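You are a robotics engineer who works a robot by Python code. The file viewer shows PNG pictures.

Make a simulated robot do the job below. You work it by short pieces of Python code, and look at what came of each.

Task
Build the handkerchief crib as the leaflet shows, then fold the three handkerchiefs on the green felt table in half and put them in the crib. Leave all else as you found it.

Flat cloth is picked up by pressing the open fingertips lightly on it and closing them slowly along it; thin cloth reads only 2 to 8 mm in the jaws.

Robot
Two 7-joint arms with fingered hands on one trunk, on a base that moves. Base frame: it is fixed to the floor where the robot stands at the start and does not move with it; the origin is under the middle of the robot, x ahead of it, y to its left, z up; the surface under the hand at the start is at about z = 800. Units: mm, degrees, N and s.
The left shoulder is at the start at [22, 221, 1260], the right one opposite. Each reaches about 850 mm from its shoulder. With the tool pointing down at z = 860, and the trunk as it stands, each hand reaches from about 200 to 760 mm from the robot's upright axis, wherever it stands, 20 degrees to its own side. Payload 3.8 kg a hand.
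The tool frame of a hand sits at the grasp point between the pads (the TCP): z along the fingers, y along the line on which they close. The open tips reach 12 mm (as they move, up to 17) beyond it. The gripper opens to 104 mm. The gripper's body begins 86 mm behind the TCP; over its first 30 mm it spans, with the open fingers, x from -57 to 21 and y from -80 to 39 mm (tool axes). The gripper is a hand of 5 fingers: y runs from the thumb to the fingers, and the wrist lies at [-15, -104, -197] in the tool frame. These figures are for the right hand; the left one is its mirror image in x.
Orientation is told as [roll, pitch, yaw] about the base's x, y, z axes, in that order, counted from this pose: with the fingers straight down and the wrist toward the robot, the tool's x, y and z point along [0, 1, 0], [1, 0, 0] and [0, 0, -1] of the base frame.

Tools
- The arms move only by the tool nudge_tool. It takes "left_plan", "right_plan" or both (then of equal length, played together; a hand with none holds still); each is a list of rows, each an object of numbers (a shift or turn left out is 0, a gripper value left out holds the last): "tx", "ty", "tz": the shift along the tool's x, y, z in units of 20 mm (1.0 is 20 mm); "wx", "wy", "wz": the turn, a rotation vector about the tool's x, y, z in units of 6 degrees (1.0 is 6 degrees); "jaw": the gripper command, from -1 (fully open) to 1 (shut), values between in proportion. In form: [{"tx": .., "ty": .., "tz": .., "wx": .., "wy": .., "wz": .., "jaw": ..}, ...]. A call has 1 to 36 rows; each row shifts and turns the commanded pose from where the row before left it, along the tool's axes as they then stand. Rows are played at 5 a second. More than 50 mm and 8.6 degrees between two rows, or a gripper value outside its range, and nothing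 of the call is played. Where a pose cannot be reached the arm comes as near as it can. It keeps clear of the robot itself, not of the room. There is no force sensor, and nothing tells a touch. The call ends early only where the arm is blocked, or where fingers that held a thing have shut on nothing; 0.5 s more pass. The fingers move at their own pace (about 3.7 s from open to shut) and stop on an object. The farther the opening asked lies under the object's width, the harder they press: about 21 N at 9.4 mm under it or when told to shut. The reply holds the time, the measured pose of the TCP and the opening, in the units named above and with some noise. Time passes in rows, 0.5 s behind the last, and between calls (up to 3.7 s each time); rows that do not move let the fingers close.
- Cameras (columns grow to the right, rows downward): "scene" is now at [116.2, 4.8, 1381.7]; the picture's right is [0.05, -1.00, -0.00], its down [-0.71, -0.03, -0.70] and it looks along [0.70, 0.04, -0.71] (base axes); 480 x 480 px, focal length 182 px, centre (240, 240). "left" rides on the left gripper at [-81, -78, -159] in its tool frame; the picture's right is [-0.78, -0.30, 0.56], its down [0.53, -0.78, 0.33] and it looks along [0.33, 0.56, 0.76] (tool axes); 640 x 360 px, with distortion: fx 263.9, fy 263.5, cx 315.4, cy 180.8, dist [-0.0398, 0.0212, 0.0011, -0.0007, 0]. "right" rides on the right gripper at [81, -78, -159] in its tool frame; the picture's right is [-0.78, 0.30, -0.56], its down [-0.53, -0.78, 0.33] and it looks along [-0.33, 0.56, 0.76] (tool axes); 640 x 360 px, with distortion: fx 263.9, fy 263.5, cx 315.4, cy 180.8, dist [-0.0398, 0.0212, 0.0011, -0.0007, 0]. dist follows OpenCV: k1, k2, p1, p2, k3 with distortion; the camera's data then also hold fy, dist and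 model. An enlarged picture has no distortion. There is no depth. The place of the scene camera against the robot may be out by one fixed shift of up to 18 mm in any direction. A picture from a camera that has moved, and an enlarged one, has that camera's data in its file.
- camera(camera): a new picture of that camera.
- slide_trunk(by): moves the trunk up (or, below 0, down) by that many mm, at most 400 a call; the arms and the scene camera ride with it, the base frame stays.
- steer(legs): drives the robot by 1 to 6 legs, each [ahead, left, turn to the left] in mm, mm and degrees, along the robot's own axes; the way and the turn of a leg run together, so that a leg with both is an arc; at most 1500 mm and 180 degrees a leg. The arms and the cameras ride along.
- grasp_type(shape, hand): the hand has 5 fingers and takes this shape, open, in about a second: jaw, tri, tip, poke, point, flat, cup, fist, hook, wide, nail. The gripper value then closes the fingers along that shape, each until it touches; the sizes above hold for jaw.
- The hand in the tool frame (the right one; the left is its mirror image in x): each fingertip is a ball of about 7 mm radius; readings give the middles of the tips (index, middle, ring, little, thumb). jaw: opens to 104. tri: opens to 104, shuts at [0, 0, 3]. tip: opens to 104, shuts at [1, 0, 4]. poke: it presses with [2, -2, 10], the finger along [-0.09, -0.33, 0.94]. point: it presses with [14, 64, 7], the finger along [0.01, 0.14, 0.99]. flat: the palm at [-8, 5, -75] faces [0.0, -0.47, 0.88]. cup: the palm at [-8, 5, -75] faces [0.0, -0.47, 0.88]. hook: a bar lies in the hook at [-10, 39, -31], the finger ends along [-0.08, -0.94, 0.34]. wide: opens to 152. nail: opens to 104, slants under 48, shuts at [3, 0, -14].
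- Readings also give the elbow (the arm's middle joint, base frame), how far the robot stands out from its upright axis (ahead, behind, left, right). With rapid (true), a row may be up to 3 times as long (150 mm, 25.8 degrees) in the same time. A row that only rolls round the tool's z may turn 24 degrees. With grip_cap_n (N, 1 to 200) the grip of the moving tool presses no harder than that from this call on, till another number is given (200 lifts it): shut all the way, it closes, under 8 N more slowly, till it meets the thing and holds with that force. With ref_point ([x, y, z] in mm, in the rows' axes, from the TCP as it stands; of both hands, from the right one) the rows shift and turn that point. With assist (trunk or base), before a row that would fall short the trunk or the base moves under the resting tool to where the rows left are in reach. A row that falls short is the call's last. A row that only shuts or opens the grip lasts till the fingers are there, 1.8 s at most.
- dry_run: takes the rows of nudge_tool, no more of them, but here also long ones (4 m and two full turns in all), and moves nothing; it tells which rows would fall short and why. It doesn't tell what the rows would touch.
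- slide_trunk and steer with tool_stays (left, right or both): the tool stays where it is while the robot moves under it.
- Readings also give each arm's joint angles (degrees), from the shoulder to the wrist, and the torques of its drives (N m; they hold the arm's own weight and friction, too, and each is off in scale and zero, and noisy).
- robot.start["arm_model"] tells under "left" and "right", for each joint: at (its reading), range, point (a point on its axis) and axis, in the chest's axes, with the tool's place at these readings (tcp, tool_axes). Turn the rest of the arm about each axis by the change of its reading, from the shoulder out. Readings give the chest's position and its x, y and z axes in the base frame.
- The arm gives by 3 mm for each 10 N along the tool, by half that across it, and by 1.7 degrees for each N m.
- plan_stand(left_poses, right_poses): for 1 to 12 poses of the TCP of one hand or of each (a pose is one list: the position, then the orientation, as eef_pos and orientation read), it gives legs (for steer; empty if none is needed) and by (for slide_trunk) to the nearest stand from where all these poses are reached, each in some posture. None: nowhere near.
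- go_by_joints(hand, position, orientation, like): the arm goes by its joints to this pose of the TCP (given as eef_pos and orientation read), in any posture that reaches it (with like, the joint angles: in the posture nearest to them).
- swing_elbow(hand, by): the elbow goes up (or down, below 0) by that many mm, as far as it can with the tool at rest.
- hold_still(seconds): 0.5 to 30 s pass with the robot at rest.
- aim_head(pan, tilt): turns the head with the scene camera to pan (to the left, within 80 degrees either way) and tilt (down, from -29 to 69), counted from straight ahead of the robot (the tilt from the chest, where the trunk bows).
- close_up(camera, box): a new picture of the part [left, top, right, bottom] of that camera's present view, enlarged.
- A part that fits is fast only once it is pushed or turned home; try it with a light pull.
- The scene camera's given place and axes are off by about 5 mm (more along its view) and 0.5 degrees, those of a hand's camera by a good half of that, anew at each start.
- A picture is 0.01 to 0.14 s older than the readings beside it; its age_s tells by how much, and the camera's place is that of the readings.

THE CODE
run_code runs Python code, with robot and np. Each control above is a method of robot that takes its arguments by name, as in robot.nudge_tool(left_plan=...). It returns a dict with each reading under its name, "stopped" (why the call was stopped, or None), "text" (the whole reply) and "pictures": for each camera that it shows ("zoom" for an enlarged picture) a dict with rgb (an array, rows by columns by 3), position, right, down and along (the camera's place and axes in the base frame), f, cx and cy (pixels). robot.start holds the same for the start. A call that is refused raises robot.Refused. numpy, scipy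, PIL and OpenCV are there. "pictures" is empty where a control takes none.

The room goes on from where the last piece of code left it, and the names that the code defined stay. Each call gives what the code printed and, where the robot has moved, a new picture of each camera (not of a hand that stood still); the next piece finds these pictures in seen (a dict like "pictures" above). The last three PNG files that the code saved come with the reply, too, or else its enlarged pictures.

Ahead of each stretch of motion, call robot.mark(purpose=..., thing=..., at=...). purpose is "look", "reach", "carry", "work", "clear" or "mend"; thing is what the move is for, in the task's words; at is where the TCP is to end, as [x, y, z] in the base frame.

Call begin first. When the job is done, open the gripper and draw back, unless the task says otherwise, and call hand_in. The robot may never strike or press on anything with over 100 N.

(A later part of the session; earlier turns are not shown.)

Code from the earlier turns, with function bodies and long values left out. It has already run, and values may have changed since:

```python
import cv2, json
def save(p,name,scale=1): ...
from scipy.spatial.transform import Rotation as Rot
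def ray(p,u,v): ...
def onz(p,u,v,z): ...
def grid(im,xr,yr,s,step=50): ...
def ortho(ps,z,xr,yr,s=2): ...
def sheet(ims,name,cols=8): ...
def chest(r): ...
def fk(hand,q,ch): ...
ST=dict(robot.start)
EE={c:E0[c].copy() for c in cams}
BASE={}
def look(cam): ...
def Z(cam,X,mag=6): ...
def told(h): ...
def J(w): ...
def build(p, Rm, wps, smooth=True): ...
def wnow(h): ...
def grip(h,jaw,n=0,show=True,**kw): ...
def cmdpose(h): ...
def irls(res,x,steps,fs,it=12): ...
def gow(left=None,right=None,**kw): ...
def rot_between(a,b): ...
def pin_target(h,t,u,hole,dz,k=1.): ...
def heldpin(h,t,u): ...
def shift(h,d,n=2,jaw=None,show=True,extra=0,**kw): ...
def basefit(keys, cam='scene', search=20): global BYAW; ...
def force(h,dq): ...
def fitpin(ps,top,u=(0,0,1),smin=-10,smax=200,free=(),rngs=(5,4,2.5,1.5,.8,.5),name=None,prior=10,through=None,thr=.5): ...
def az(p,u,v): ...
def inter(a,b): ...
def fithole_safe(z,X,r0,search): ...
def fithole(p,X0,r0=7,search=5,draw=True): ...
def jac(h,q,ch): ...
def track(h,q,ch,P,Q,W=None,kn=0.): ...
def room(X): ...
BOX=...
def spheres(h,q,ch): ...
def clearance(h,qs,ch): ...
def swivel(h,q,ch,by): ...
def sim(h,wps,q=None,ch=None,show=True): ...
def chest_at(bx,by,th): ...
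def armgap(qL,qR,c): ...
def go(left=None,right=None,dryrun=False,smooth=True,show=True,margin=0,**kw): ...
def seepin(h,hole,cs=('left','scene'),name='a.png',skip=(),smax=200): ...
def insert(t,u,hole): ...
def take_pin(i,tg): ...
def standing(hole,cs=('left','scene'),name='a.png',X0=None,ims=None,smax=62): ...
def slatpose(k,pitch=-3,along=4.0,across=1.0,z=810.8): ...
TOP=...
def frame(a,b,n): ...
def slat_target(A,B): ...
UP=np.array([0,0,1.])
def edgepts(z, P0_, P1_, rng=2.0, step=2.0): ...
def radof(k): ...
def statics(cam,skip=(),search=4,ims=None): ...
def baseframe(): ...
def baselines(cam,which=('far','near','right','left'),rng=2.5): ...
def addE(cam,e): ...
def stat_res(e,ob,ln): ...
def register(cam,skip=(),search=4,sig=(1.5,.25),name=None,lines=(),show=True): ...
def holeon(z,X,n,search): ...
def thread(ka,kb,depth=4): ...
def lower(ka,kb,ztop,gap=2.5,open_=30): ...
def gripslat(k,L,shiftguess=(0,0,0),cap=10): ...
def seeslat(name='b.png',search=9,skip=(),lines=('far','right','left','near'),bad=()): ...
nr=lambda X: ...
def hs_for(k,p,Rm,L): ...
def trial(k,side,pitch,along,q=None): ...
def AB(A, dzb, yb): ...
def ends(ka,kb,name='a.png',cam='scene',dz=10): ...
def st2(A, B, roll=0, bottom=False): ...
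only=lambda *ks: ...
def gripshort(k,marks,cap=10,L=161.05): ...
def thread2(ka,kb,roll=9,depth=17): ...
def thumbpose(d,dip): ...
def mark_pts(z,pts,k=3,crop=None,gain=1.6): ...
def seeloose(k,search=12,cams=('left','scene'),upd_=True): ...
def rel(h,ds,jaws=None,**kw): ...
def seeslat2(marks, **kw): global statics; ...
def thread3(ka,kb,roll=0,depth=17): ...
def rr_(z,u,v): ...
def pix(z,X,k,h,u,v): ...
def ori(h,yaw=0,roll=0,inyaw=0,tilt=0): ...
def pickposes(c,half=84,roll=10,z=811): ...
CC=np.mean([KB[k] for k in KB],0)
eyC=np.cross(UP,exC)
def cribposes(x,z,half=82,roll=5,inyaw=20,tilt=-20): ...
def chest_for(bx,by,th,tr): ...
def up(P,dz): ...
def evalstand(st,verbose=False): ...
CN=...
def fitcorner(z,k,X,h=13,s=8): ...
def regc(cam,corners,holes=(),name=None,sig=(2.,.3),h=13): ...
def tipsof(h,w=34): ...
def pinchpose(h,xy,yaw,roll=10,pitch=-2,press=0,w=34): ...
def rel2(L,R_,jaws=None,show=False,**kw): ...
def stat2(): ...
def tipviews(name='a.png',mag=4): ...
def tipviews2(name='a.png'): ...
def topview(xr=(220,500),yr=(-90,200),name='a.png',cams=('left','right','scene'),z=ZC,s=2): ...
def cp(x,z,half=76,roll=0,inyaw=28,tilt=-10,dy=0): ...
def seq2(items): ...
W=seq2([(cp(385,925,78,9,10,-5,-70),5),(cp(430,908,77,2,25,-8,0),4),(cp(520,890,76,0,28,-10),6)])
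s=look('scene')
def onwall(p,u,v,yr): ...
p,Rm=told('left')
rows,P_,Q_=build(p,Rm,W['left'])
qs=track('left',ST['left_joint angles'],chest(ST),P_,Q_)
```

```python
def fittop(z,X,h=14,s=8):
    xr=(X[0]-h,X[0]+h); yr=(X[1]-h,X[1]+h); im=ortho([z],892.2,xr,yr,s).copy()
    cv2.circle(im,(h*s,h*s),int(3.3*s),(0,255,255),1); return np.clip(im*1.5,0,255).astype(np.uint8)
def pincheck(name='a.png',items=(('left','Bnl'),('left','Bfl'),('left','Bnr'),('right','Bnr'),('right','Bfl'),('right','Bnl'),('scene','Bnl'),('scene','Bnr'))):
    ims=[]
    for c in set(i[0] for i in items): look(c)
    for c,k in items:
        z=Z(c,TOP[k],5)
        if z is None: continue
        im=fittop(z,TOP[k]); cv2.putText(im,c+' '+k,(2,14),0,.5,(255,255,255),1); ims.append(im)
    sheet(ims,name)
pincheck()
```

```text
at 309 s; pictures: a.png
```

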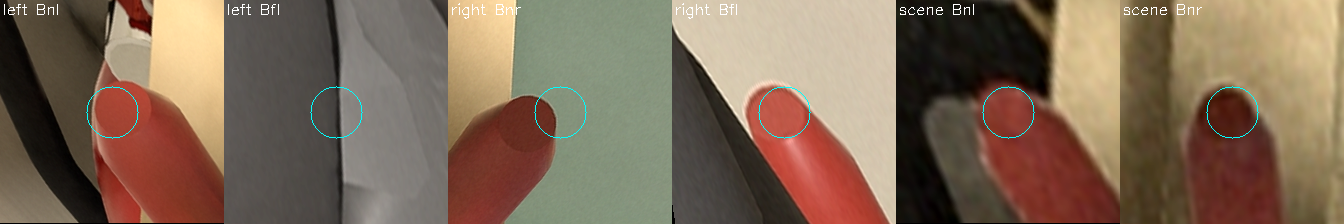

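```python
OFF={'left':np.array([.6,-1.4,0]),'right':np.array([-1.,2.8,0])}
def cq(*a,**k):
    P=cp(*a,**k); return {h:(P[h][0]+OFF[h],P[h][1]) for h in P}
W=seq2([(cq(562,868,76,0,28,-11),3),(cq(588,851,76,0,28,-13),3),(cq(603,839,76,0,28,-13),3)])
r=gow(**W,margin=8)
stat2(); tipviews()
```

```text
left rows 10 {}
right rows 10 {}
arm gap (33, 'cam', 'cam')
t 311.5 stopped None
left [603.3, 302.1, 839.4] [6.2, -11.3, -31.2] w 0.0 q [44.0, 36.9, -35.7, 69.9, 60.1, -43.3, -24.0] elb [155.0, 426.0, 1029.1]
right [600.7, 157.9, 840.5] [-6.3, -10.9, 26.4] w 0.0 q [66.4, -5.7, -72.9, 44.4, 25.1, -42.4, 35.3] elb [235.9, -120.9, 1073.0]
left [606.2 304.9 838.8] [  6.3 -11.1 -31. ] yield [ 0.  -0.4 -0.5] w 0.0 [[-5.3, -0.8, 2.3], [11.4, 6.8, 4.9], [26.7, -1.4, 0.4], [43.5, 2.1, -12.2], [3.0, -1.2, 1.9]]
right [599.3 157.4 840.7] [ -6.1 -11.3  26.3] yield [ 0.4 -1.1 -1.1] w 0.0 [[5.5, 2.4, 4.6], [-10.8, 4.1, 4.4], [-28.9, 0.1, -0.4], [-43.1, 2.1, -11.5], [-1.6, -10.2, 3.9]]
at 312 s; pictures: scene, right, left, a.png
```

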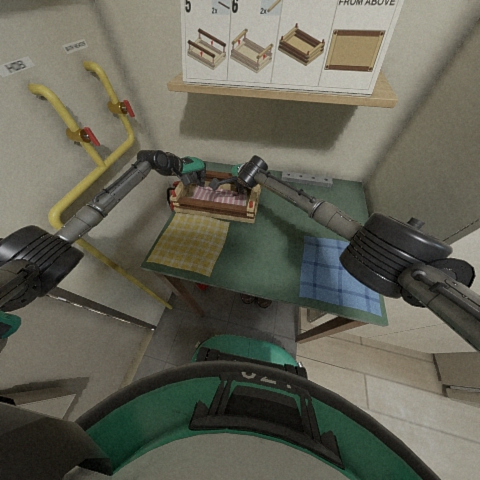

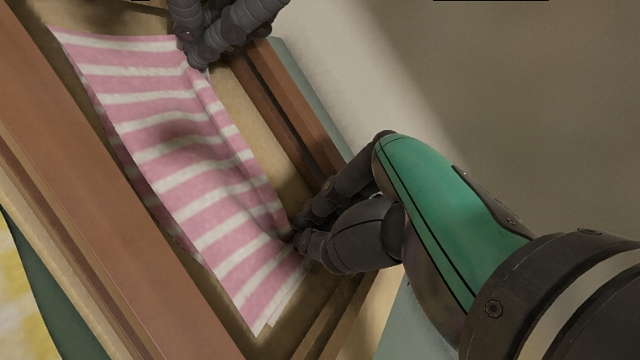

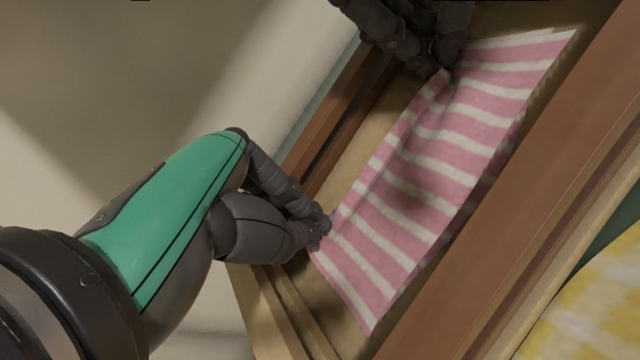

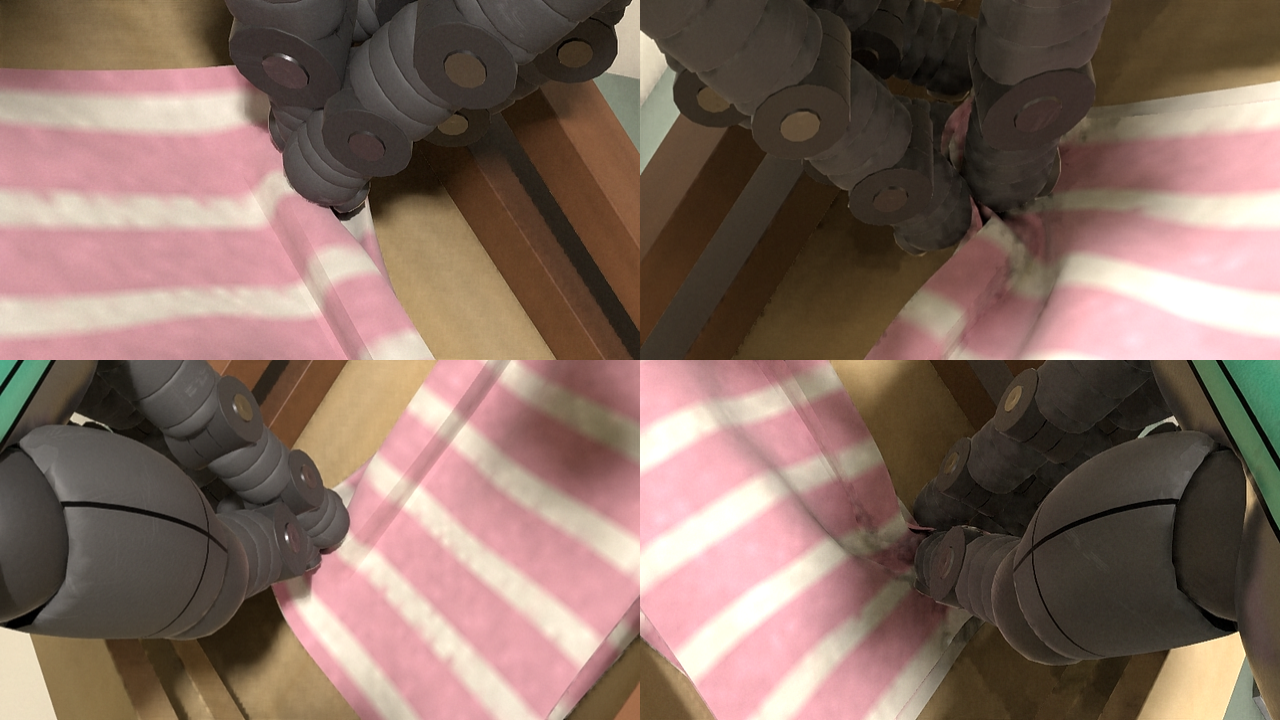

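```python
robot.mark(purpose='clear',thing='pink handkerchief',at=list(cq(580,915)['left'][0]))
r=rel2([(0,0,0),(0,0,8),(-2,0,16),(-5,0,22),(-8,0,22)],[(0,0,0),(0,0,8),(-2,0,16),(-5,0,22),(-8,0,22)],[J(20),None,None,None,None])
stat2()
def cribview(name='a.png',z=824):
    xr=(480,690); yr=(85,385); ims=[]
    for c in('left','right','scene'):
        v=look(c)
        if c=='scene': v=Z('scene',[580,231,z],4)
        ims.append(np.clip(grid(ortho([v],z,xr,yr,2),xr,yr,2,50)*1.4,0,255).astype(np.uint8))
    save(np.hstack(ims),name,1)
cribview()
save(np.vstack([np.clip(BASE[c]['rgb']*1.4,0,255).astype(np.uint8) for c in('left','right')]),'b.png',2)
```

```text
left [591.8 305.1 906.8] [  6.3 -11.  -31. ] yield [ 0.4 -0.2 -0.3] w 20.3 [[-5.8, 17.2, 3.9], [10.7, 16.9, 3.7], [27.3, 17.8, -0.5], [42.8, 19.1, -12.3], [0.5, -18.2, 3.0]]
right [583.8 158.1 909. ] [ -6.1 -11.3  26.3] yield [ 0.3 -0.4 -0.3] w 20.7 [[5.6, 17.5, 4.3], [-11.9, 17.0, 4.4], [-27.8, 17.7, 0.1], [-42.7, 19.8, -12.1], [0.0, -17.6, 3.1]]
at 315 s; pictures: scene, right, left, a.png, b.png
```

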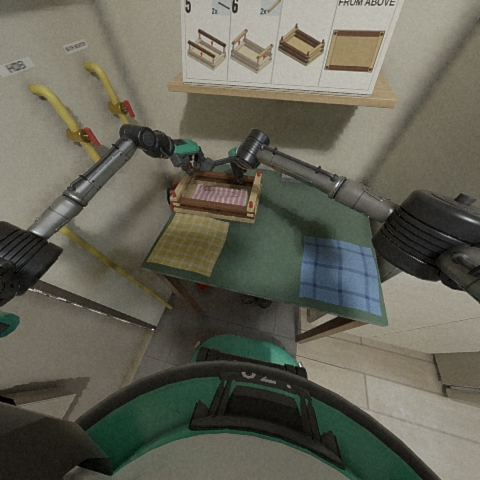

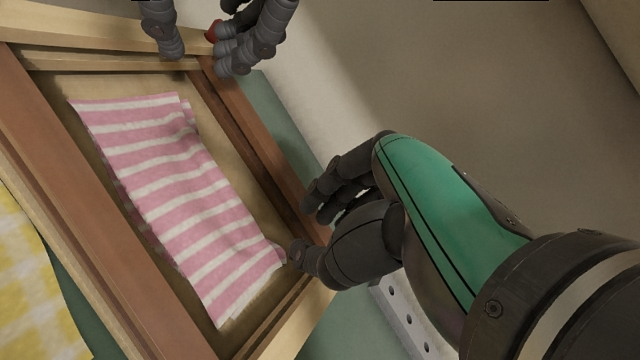

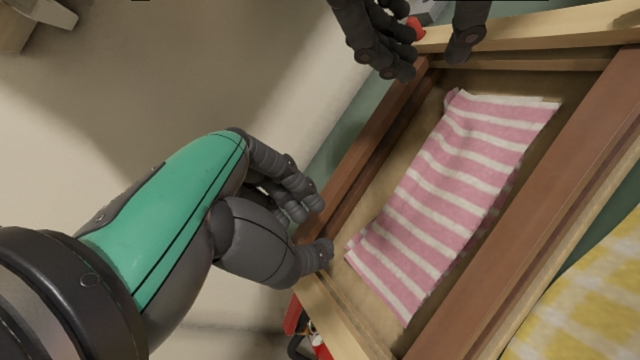

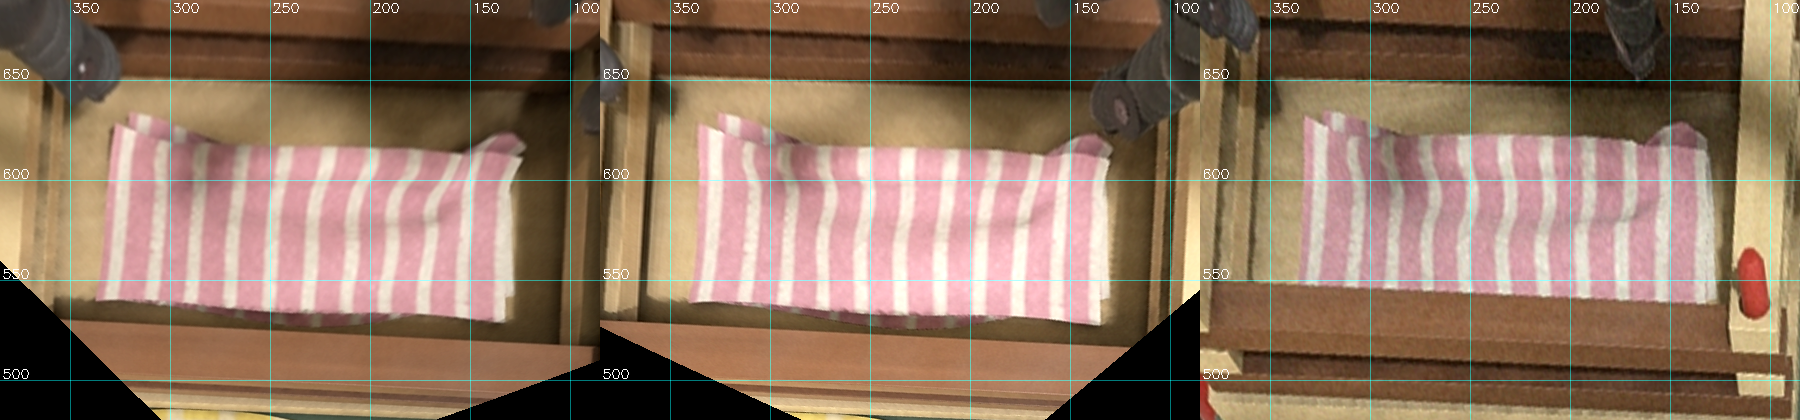

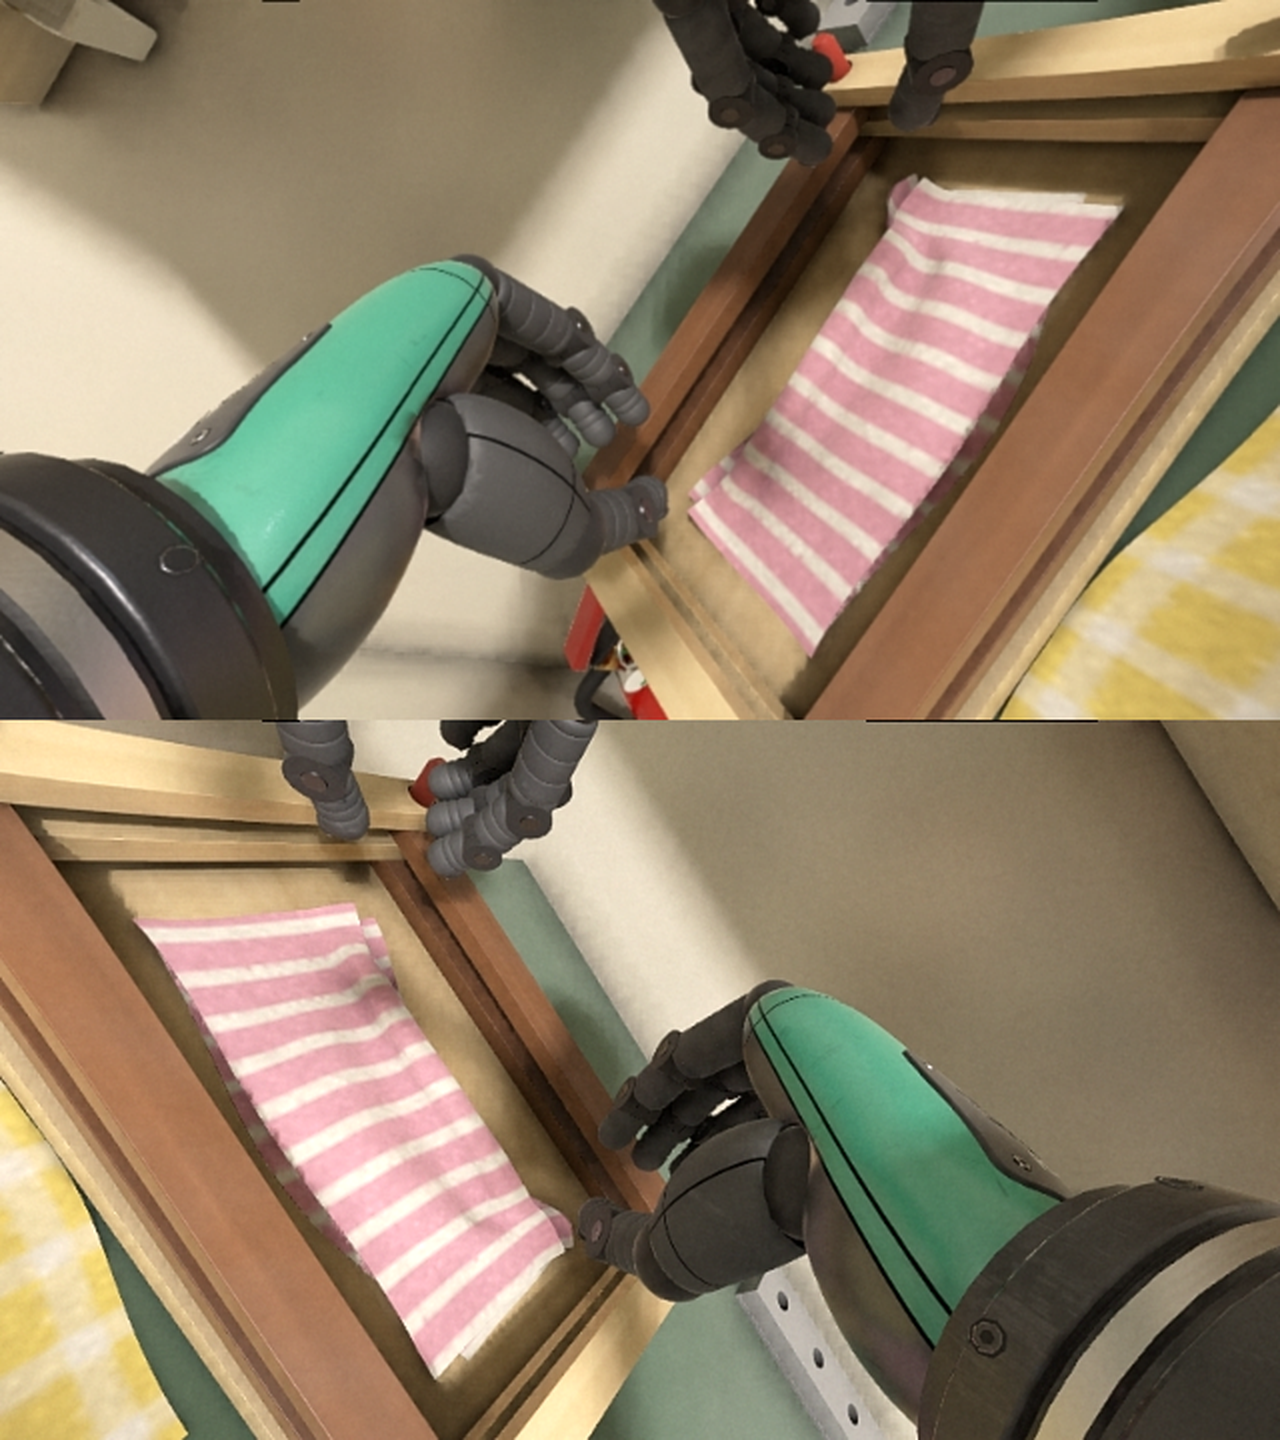

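```python
def pp(h,xy,yaw,z): return np.r_[xy,z+(2.3 if h=='right' else 0)],ori(h,yaw,10,0,-1.4 if h=='left' else -2.3)
YP={'left':np.array([385.5-6,364.5]),'right':np.array([370-6,197.5])}
robot.mark(purpose='reach',thing='yellow handkerchief',at=[379,364,812])
W={}
for h in YP:
    p0,R0=wnow(h); p,Rm=pp(h,YP[h],-5.3,823)
    mid=np.r_[470,(p0[1]+p[1])/2,918]; Rmid=(Rot.from_rotvec((Rot.from_matrix(Rm)*Rot.from_matrix(R0).inv()).as_rotvec()*.45)*Rot.from_matrix(R0)).as_matrix()
    W[h]=[(mid,Rmid,4,J(53)),(p+[12,0,45],Rm,4),(p,Rm,3)]
r=gow(**W,margin=8)
regc('left',['yFR','yNR'],('H1','H2','H3','H4'),'b.png')
regc('right',['yFL','yNL'],(),'c.png')
stat2(); topview(xr=(240,520),yr=(150,430))
```

```text
left rows 12 {'table': (48, 'hand', 11), 'leftwall': (19, 'elbow', 8)}
right rows 12 {'table': (50, 'hand', 11)}
arm gap (10, 'cam', 'cam')
t 317.5 stopped None
left [375.7, 361.5, 823.3] [-10.2, -1.6, -5.5] w 49.9 q [-8.7, 79.8, -15.1, 115.9, 51.8, -31.2, 38.8] elb [-3.1, 552.1, 1138.9]
right [366.0, 197.3, 824.4] [9.8, -2.4, -5.0] w 51.5 q [53.9, 3.7, -84.9, 92.7, 9.6, -84.9, 94.3] elb [202.0, -167.1, 1013.0]
left E [4.06 1.43 0.43 0.1  0.03 0.19] {'yFR': 0.0}
right E [-1.89 -0.    0.41  0.33 -0.25 -0.14] {'yFL': 0.0}
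left [379.5 363.6 823.7] [-10.1  -1.5  -5.3] yield [-0.3 -0.1 -0.7] w 49.9 [[-6.1, 32.7, 3.7], [11.1, 32.6, 4.2], [27.4, 34.3, 0.1], [43.0, 35.5, -11.9], [0.0, -34.9, 3.3]]
right [364.7 198.  824.5] [10.2 -2.6 -5.1] yield [ 0.5  0.1 -0.1] w 51.5 [[6.0, 33.2, 4.5], [-10.3, 33.6, 4.0], [-27.6, 34.2, -0.9], [-42.9, 35.7, -12.5], [0.1, -33.5, 3.3]]
at 318 s; pictures: scene, right, left, b.png, c.png, a.png
```

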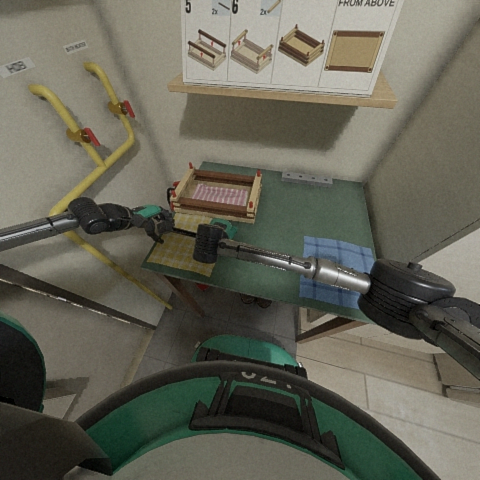

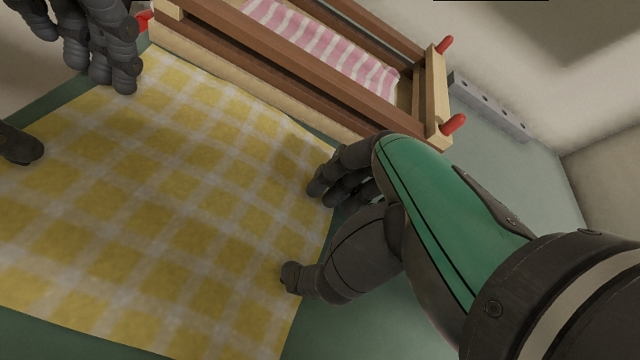

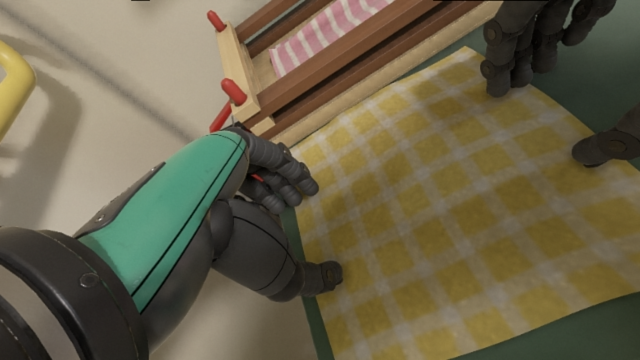

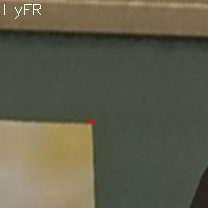

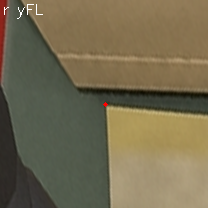

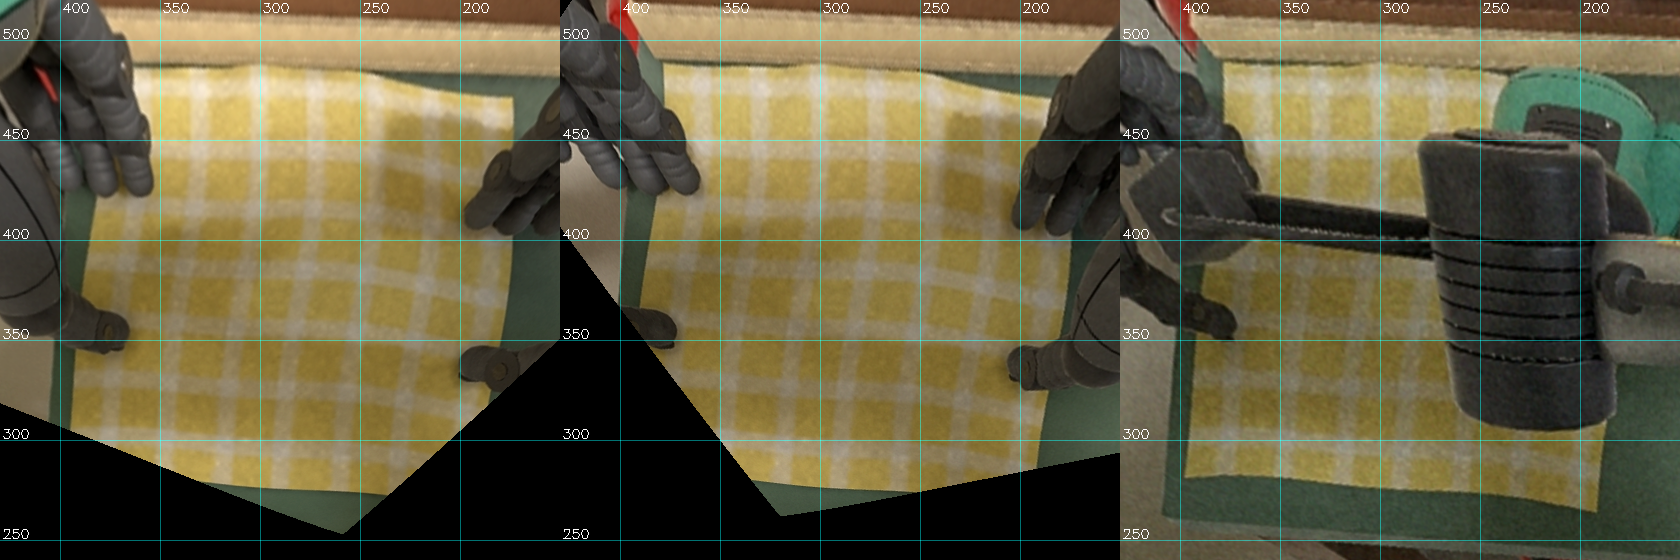

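```python
import inspect
print(CN)
print(stat2())
```

```text
{'yFL': (488.5, 378.5), 'yFR': (471.5, 173.5), 'yNL': (282, 397.5), 'yNR': (263.5, 191), 'pFL': (476.5, 144), 'pFR': (448.7, -61.5), 'pNL': (269, 171.5), 'pNR': (242, -34), 'bFL': (454.1, -82), 'bNL': (246.5, -63), 'bNR': (228.5, -269.5), 'bFR': (436, -287)}
left [379.5 363.6 823.7] [-10.1  -1.5  -5.3] yield [-0.3 -0.1 -0.7] w 49.9 [[-6.1, 32.7, 3.7], [11.1, 32.6, 4.2], [27.4, 34.3, 0.1], [43.0, 35.5, -11.9], [0.0, -34.9, 3.3]]
right [364.7 198.  824.5] [10.2 -2.6 -5.1] yield [ 0.5  0.1 -0.1] w 51.5 [[6.0, 33.2, 4.5], [-10.3, 33.6, 4.0], [-27.6, 34.2, -0.9], [-42.9, 35.7, -12.5], [0.1, -33.5, 3.3]]
None
at 318 s; pictures: scene
```

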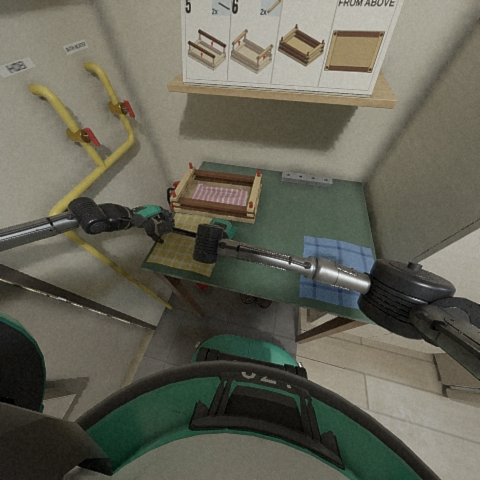

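```python
print(OFF, EE)
tipviews('a.png'); topview((230,520),(150,420),'b.png')
```

```text
{'left': array([ 0.6, -1.4,  0. ]), 'right': array([-1. ,  2.8,  0. ])} {'scene': array([12.92,  3.57, -3.75,  0.13, -0.29, -0.34]), 'right': array([-1.89, -0.  ,  0.41,  0.33, -0.25, -0.14]), 'left': array([4.06, 1.43, 0.43, 0.1 , 0.03, 0.19])}
at 318 s; pictures: a.png, b.png
```

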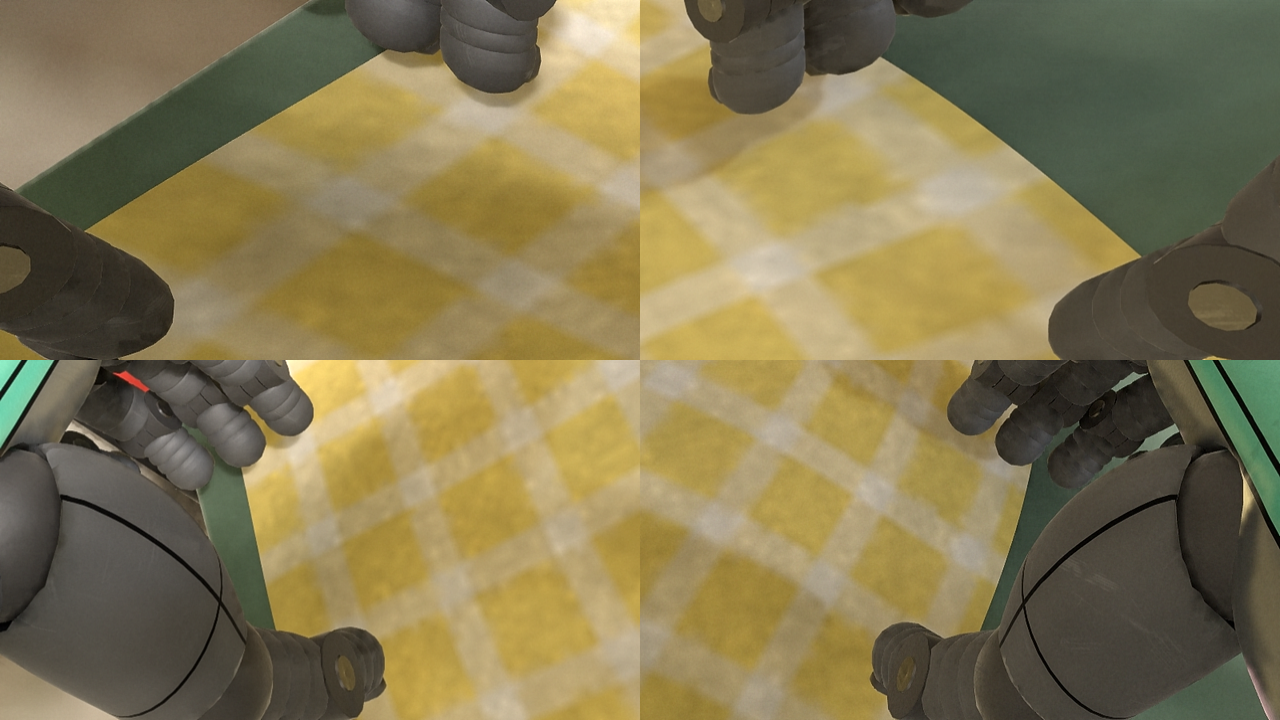

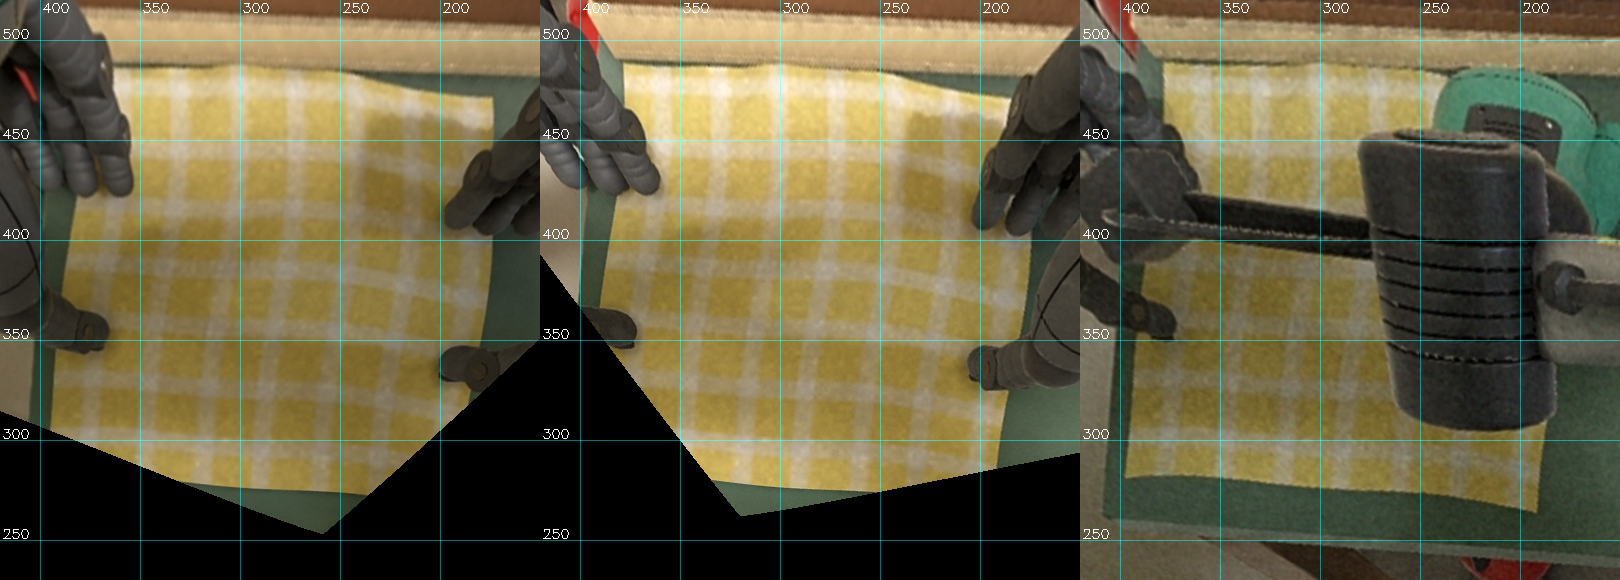

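```python
robot.mark(purpose='reach',thing='yellow handkerchief',at=[379.5,363.6,813])
rel2([(0,0,-7),(0,0,-3.5),(0,0,-2.2)],[(0,0,-6),(0,0,-3),(0,0,-2)],grip_cap_n=10)
stat2(); print(ST['left_elbow'] if 'left_elbow' in ST else [k for k in ST]); tipviews()
```

```text
left [379.9 364.  811.9] [-10.   -1.6  -5.3] yield [0.2 0.3 0.6] w 49.9 [[-6.1, 32.7, 3.7], [10.9, 34.4, 3.7], [27.4, 34.3, 0.1], [43.0, 35.5, -11.9], [0.0, -34.9, 3.3]]
right [364.2 198.4 815.5] [10.2 -2.6 -5. ] yield [-0.2  0.6  1.9] w 51.9 [[6.0, 33.2, 4.5], [-10.3, 33.6, 4.0], [-27.6, 34.2, -0.9], [-42.9, 35.7, -12.5], [0.1, -33.5, 3.3]]
[-4.8, 549.1, 1125.0]
at 319 s; pictures: scene, right, left, a.png
```

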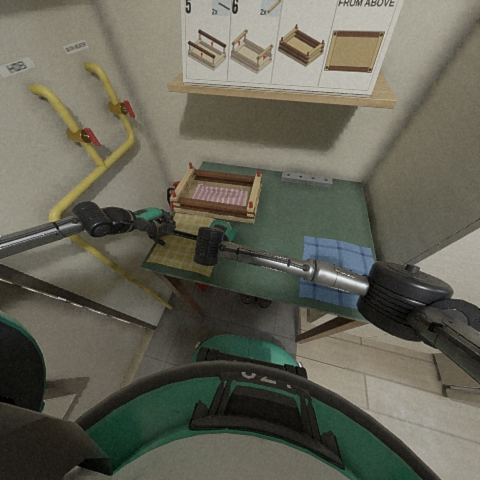

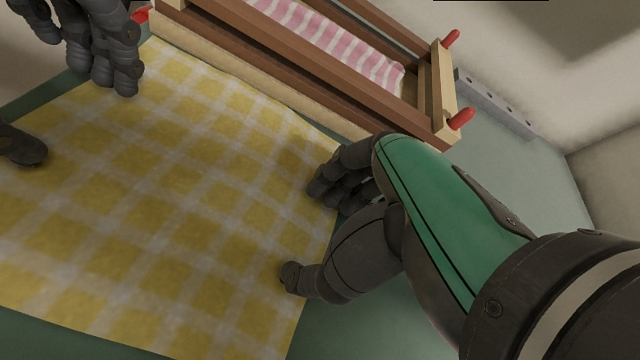

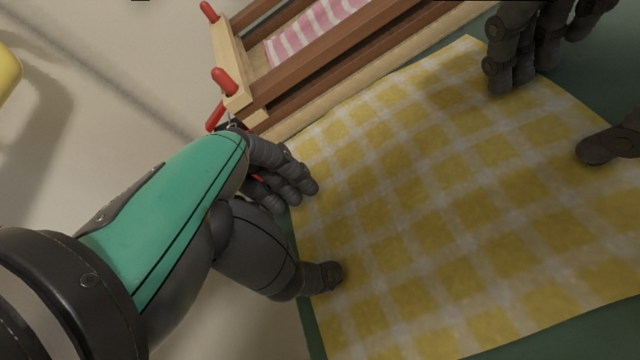

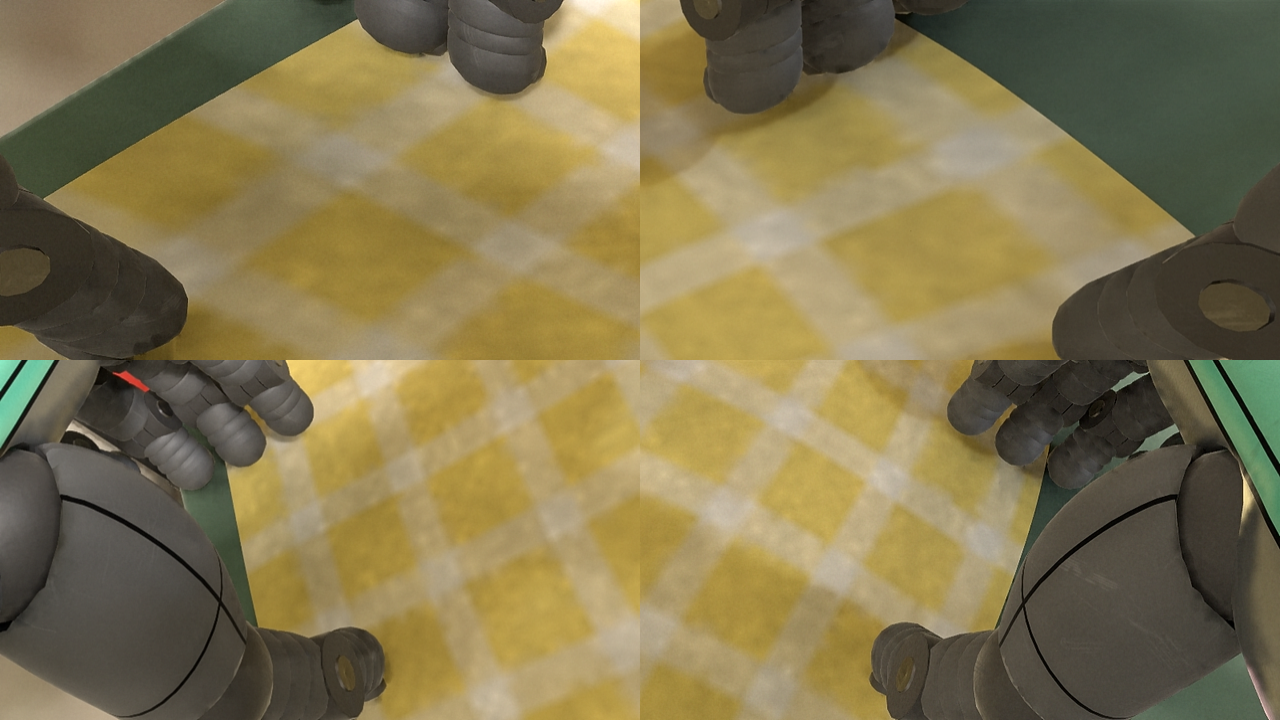

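```python
robot.mark(purpose='reach',thing='yellow handkerchief',at=[379.5,363.6,812])
rel2([(0,0,-1.0),(0,0,0),(0,0,0),(0,0,0)],[(0,0,0)]*4,jaws=[None,1,None,None],grip_cap_n=10)
stat2(); tipviews()
```

```text
left [379.5 362.8 812.4] [-10.1  -1.7  -5.3] yield [-0.1 -0.7  2. ] w 0.0 [[-7.1, 4.7, 4.0], [11.2, 2.9, 3.6], [27.0, 0.2, 0.8], [43.3, 2.0, -12.9], [0.6, -6.9, 4.7]]
right [364.3 198.2 817.3] [10.3 -2.8 -5. ] yield [-0.1 -0.   3.9] w 0.0 [[7.7, 1.4, 4.1], [-11.1, 4.0, 5.0], [-28.1, 0.1, 0.4], [-43.4, 2.6, -11.9], [-0.8, -3.5, 3.6]]
at 322 s; pictures: scene, right, left, a.png
```

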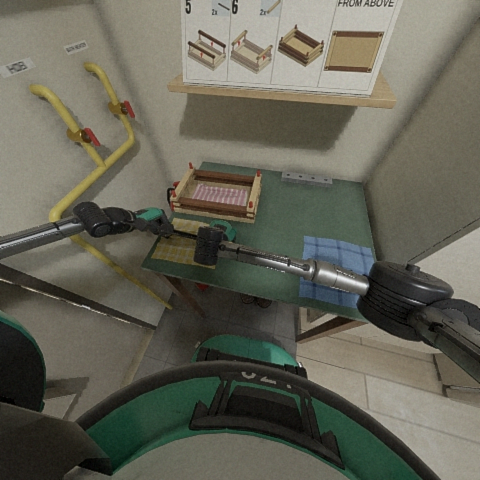

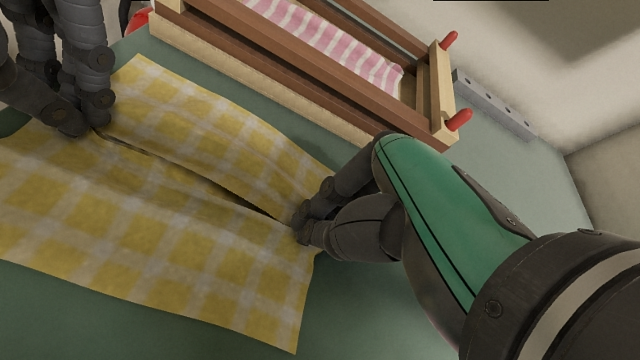

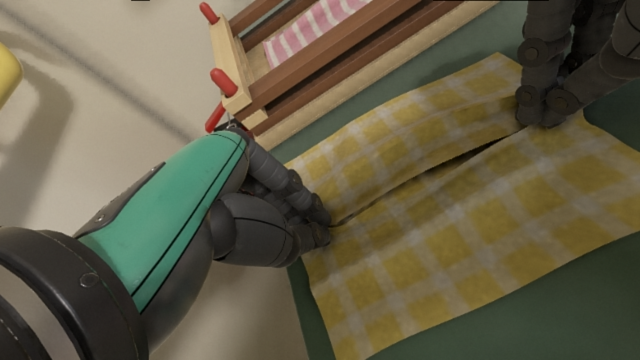

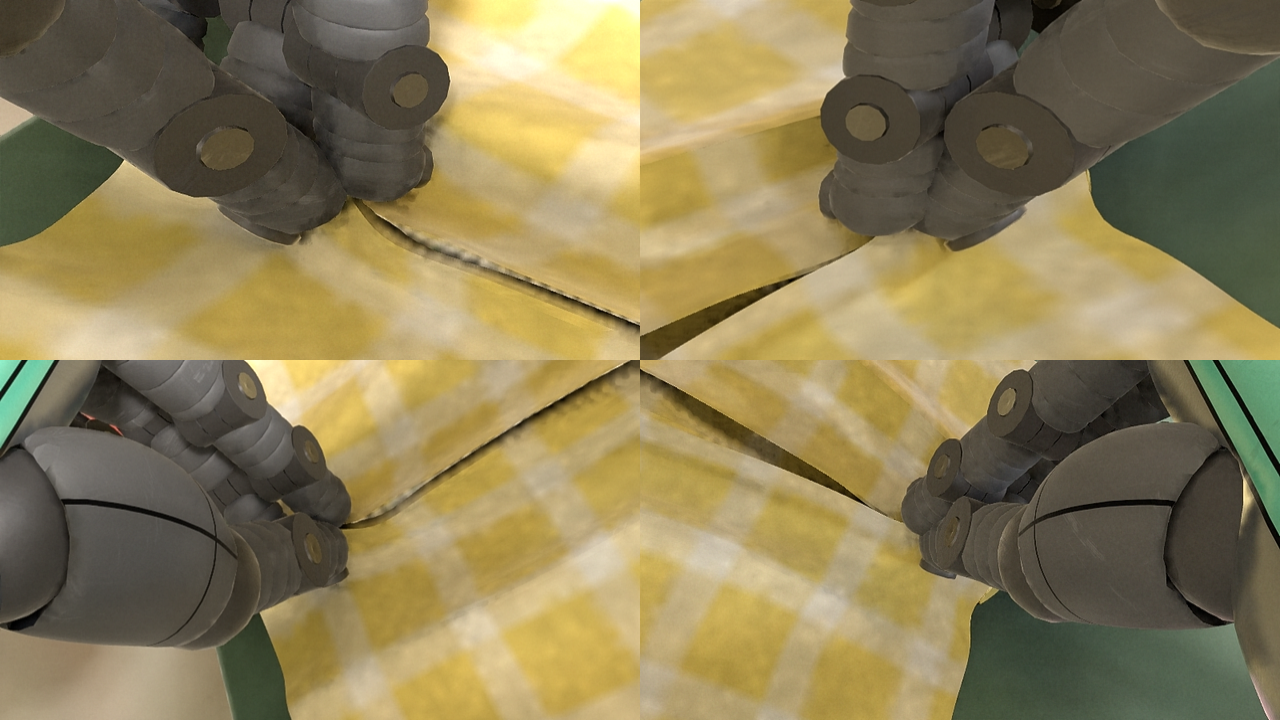

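```python
tipviews('a.png',mag=6); topview((230,520),(150,420),'b.png')
```

```text
at 322 s; pictures: a.png, b.png
```

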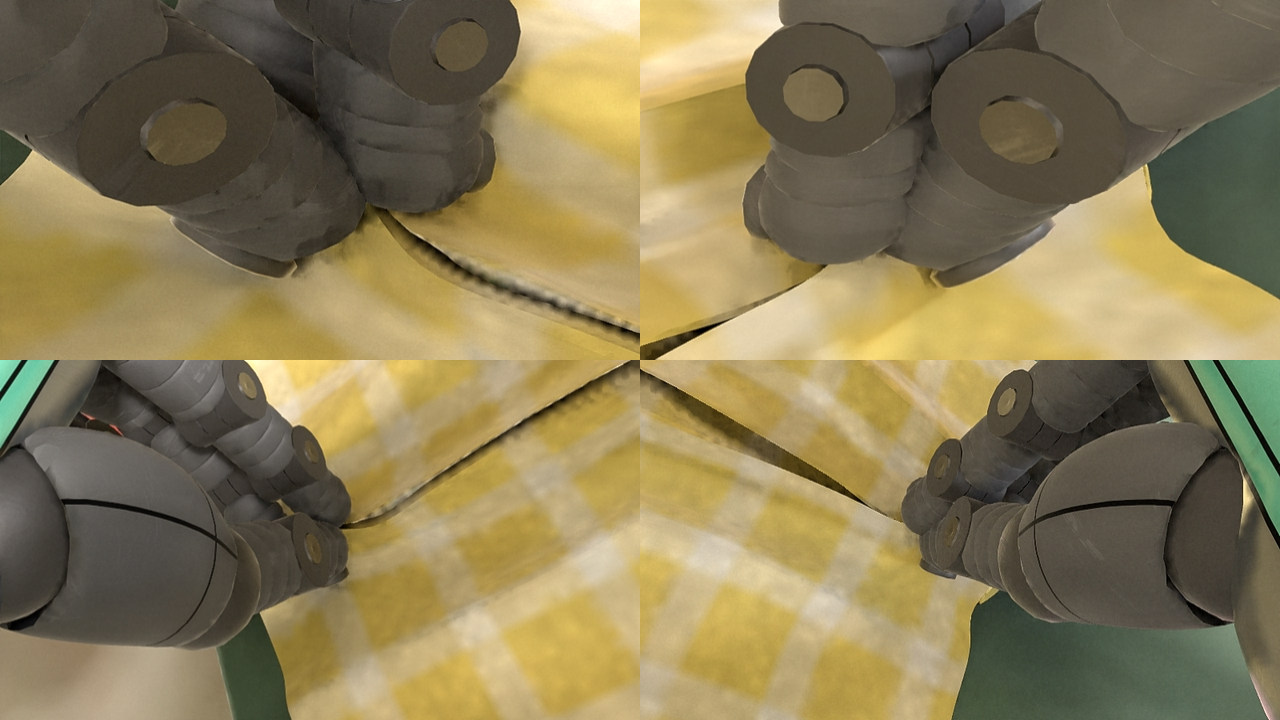

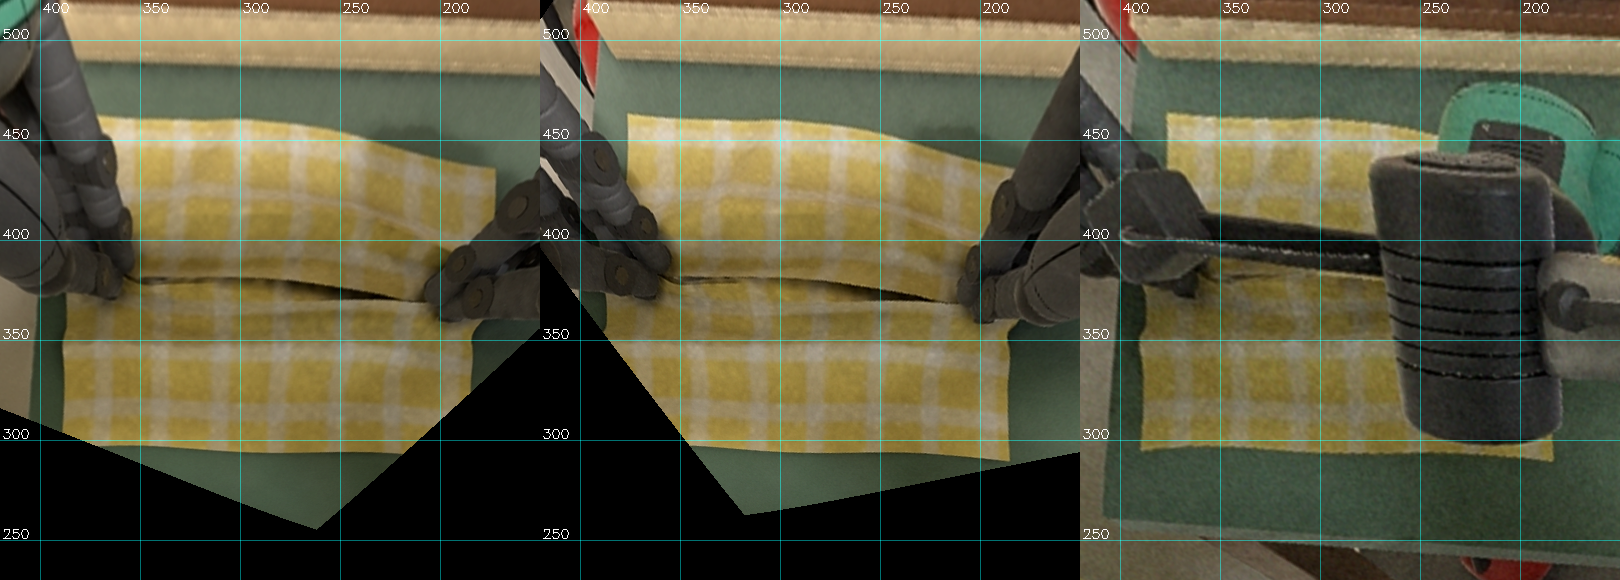

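```python
robot.mark(purpose='work',thing='yellow handkerchief',at=[379.5,363,828])
rel2([(0,0,4),(0,0,6),(0,0,6)],[(0,0,6),(0,0,6),(0,0,6)])
stat2(); tipviews(); topview((230,520),(150,420),'b.png')
```

```text
left [380.  363.6 826. ] [-10.1  -1.6  -5.3] yield [-0.9 -0.1 -0.3] w 0.0 [[-7.0, 3.0, 4.4], [10.8, 2.8, 3.3], [27.0, 0.2, 0.8], [43.3, 2.0, -12.9], [1.1, -1.5, 2.3]]
right [364.2 198.5 831.3] [10.2 -2.6 -5.1] yield [-2.   0.3 -0.4] w 0.0 [[7.7, 1.4, 4.1], [-11.3, 2.1, 4.3], [-28.1, 0.1, 0.4], [-43.4, 2.6, -11.9], [-2.2, -2.0, 3.5]]
at 327 s; pictures: scene, right, left, a.png, b.png
```

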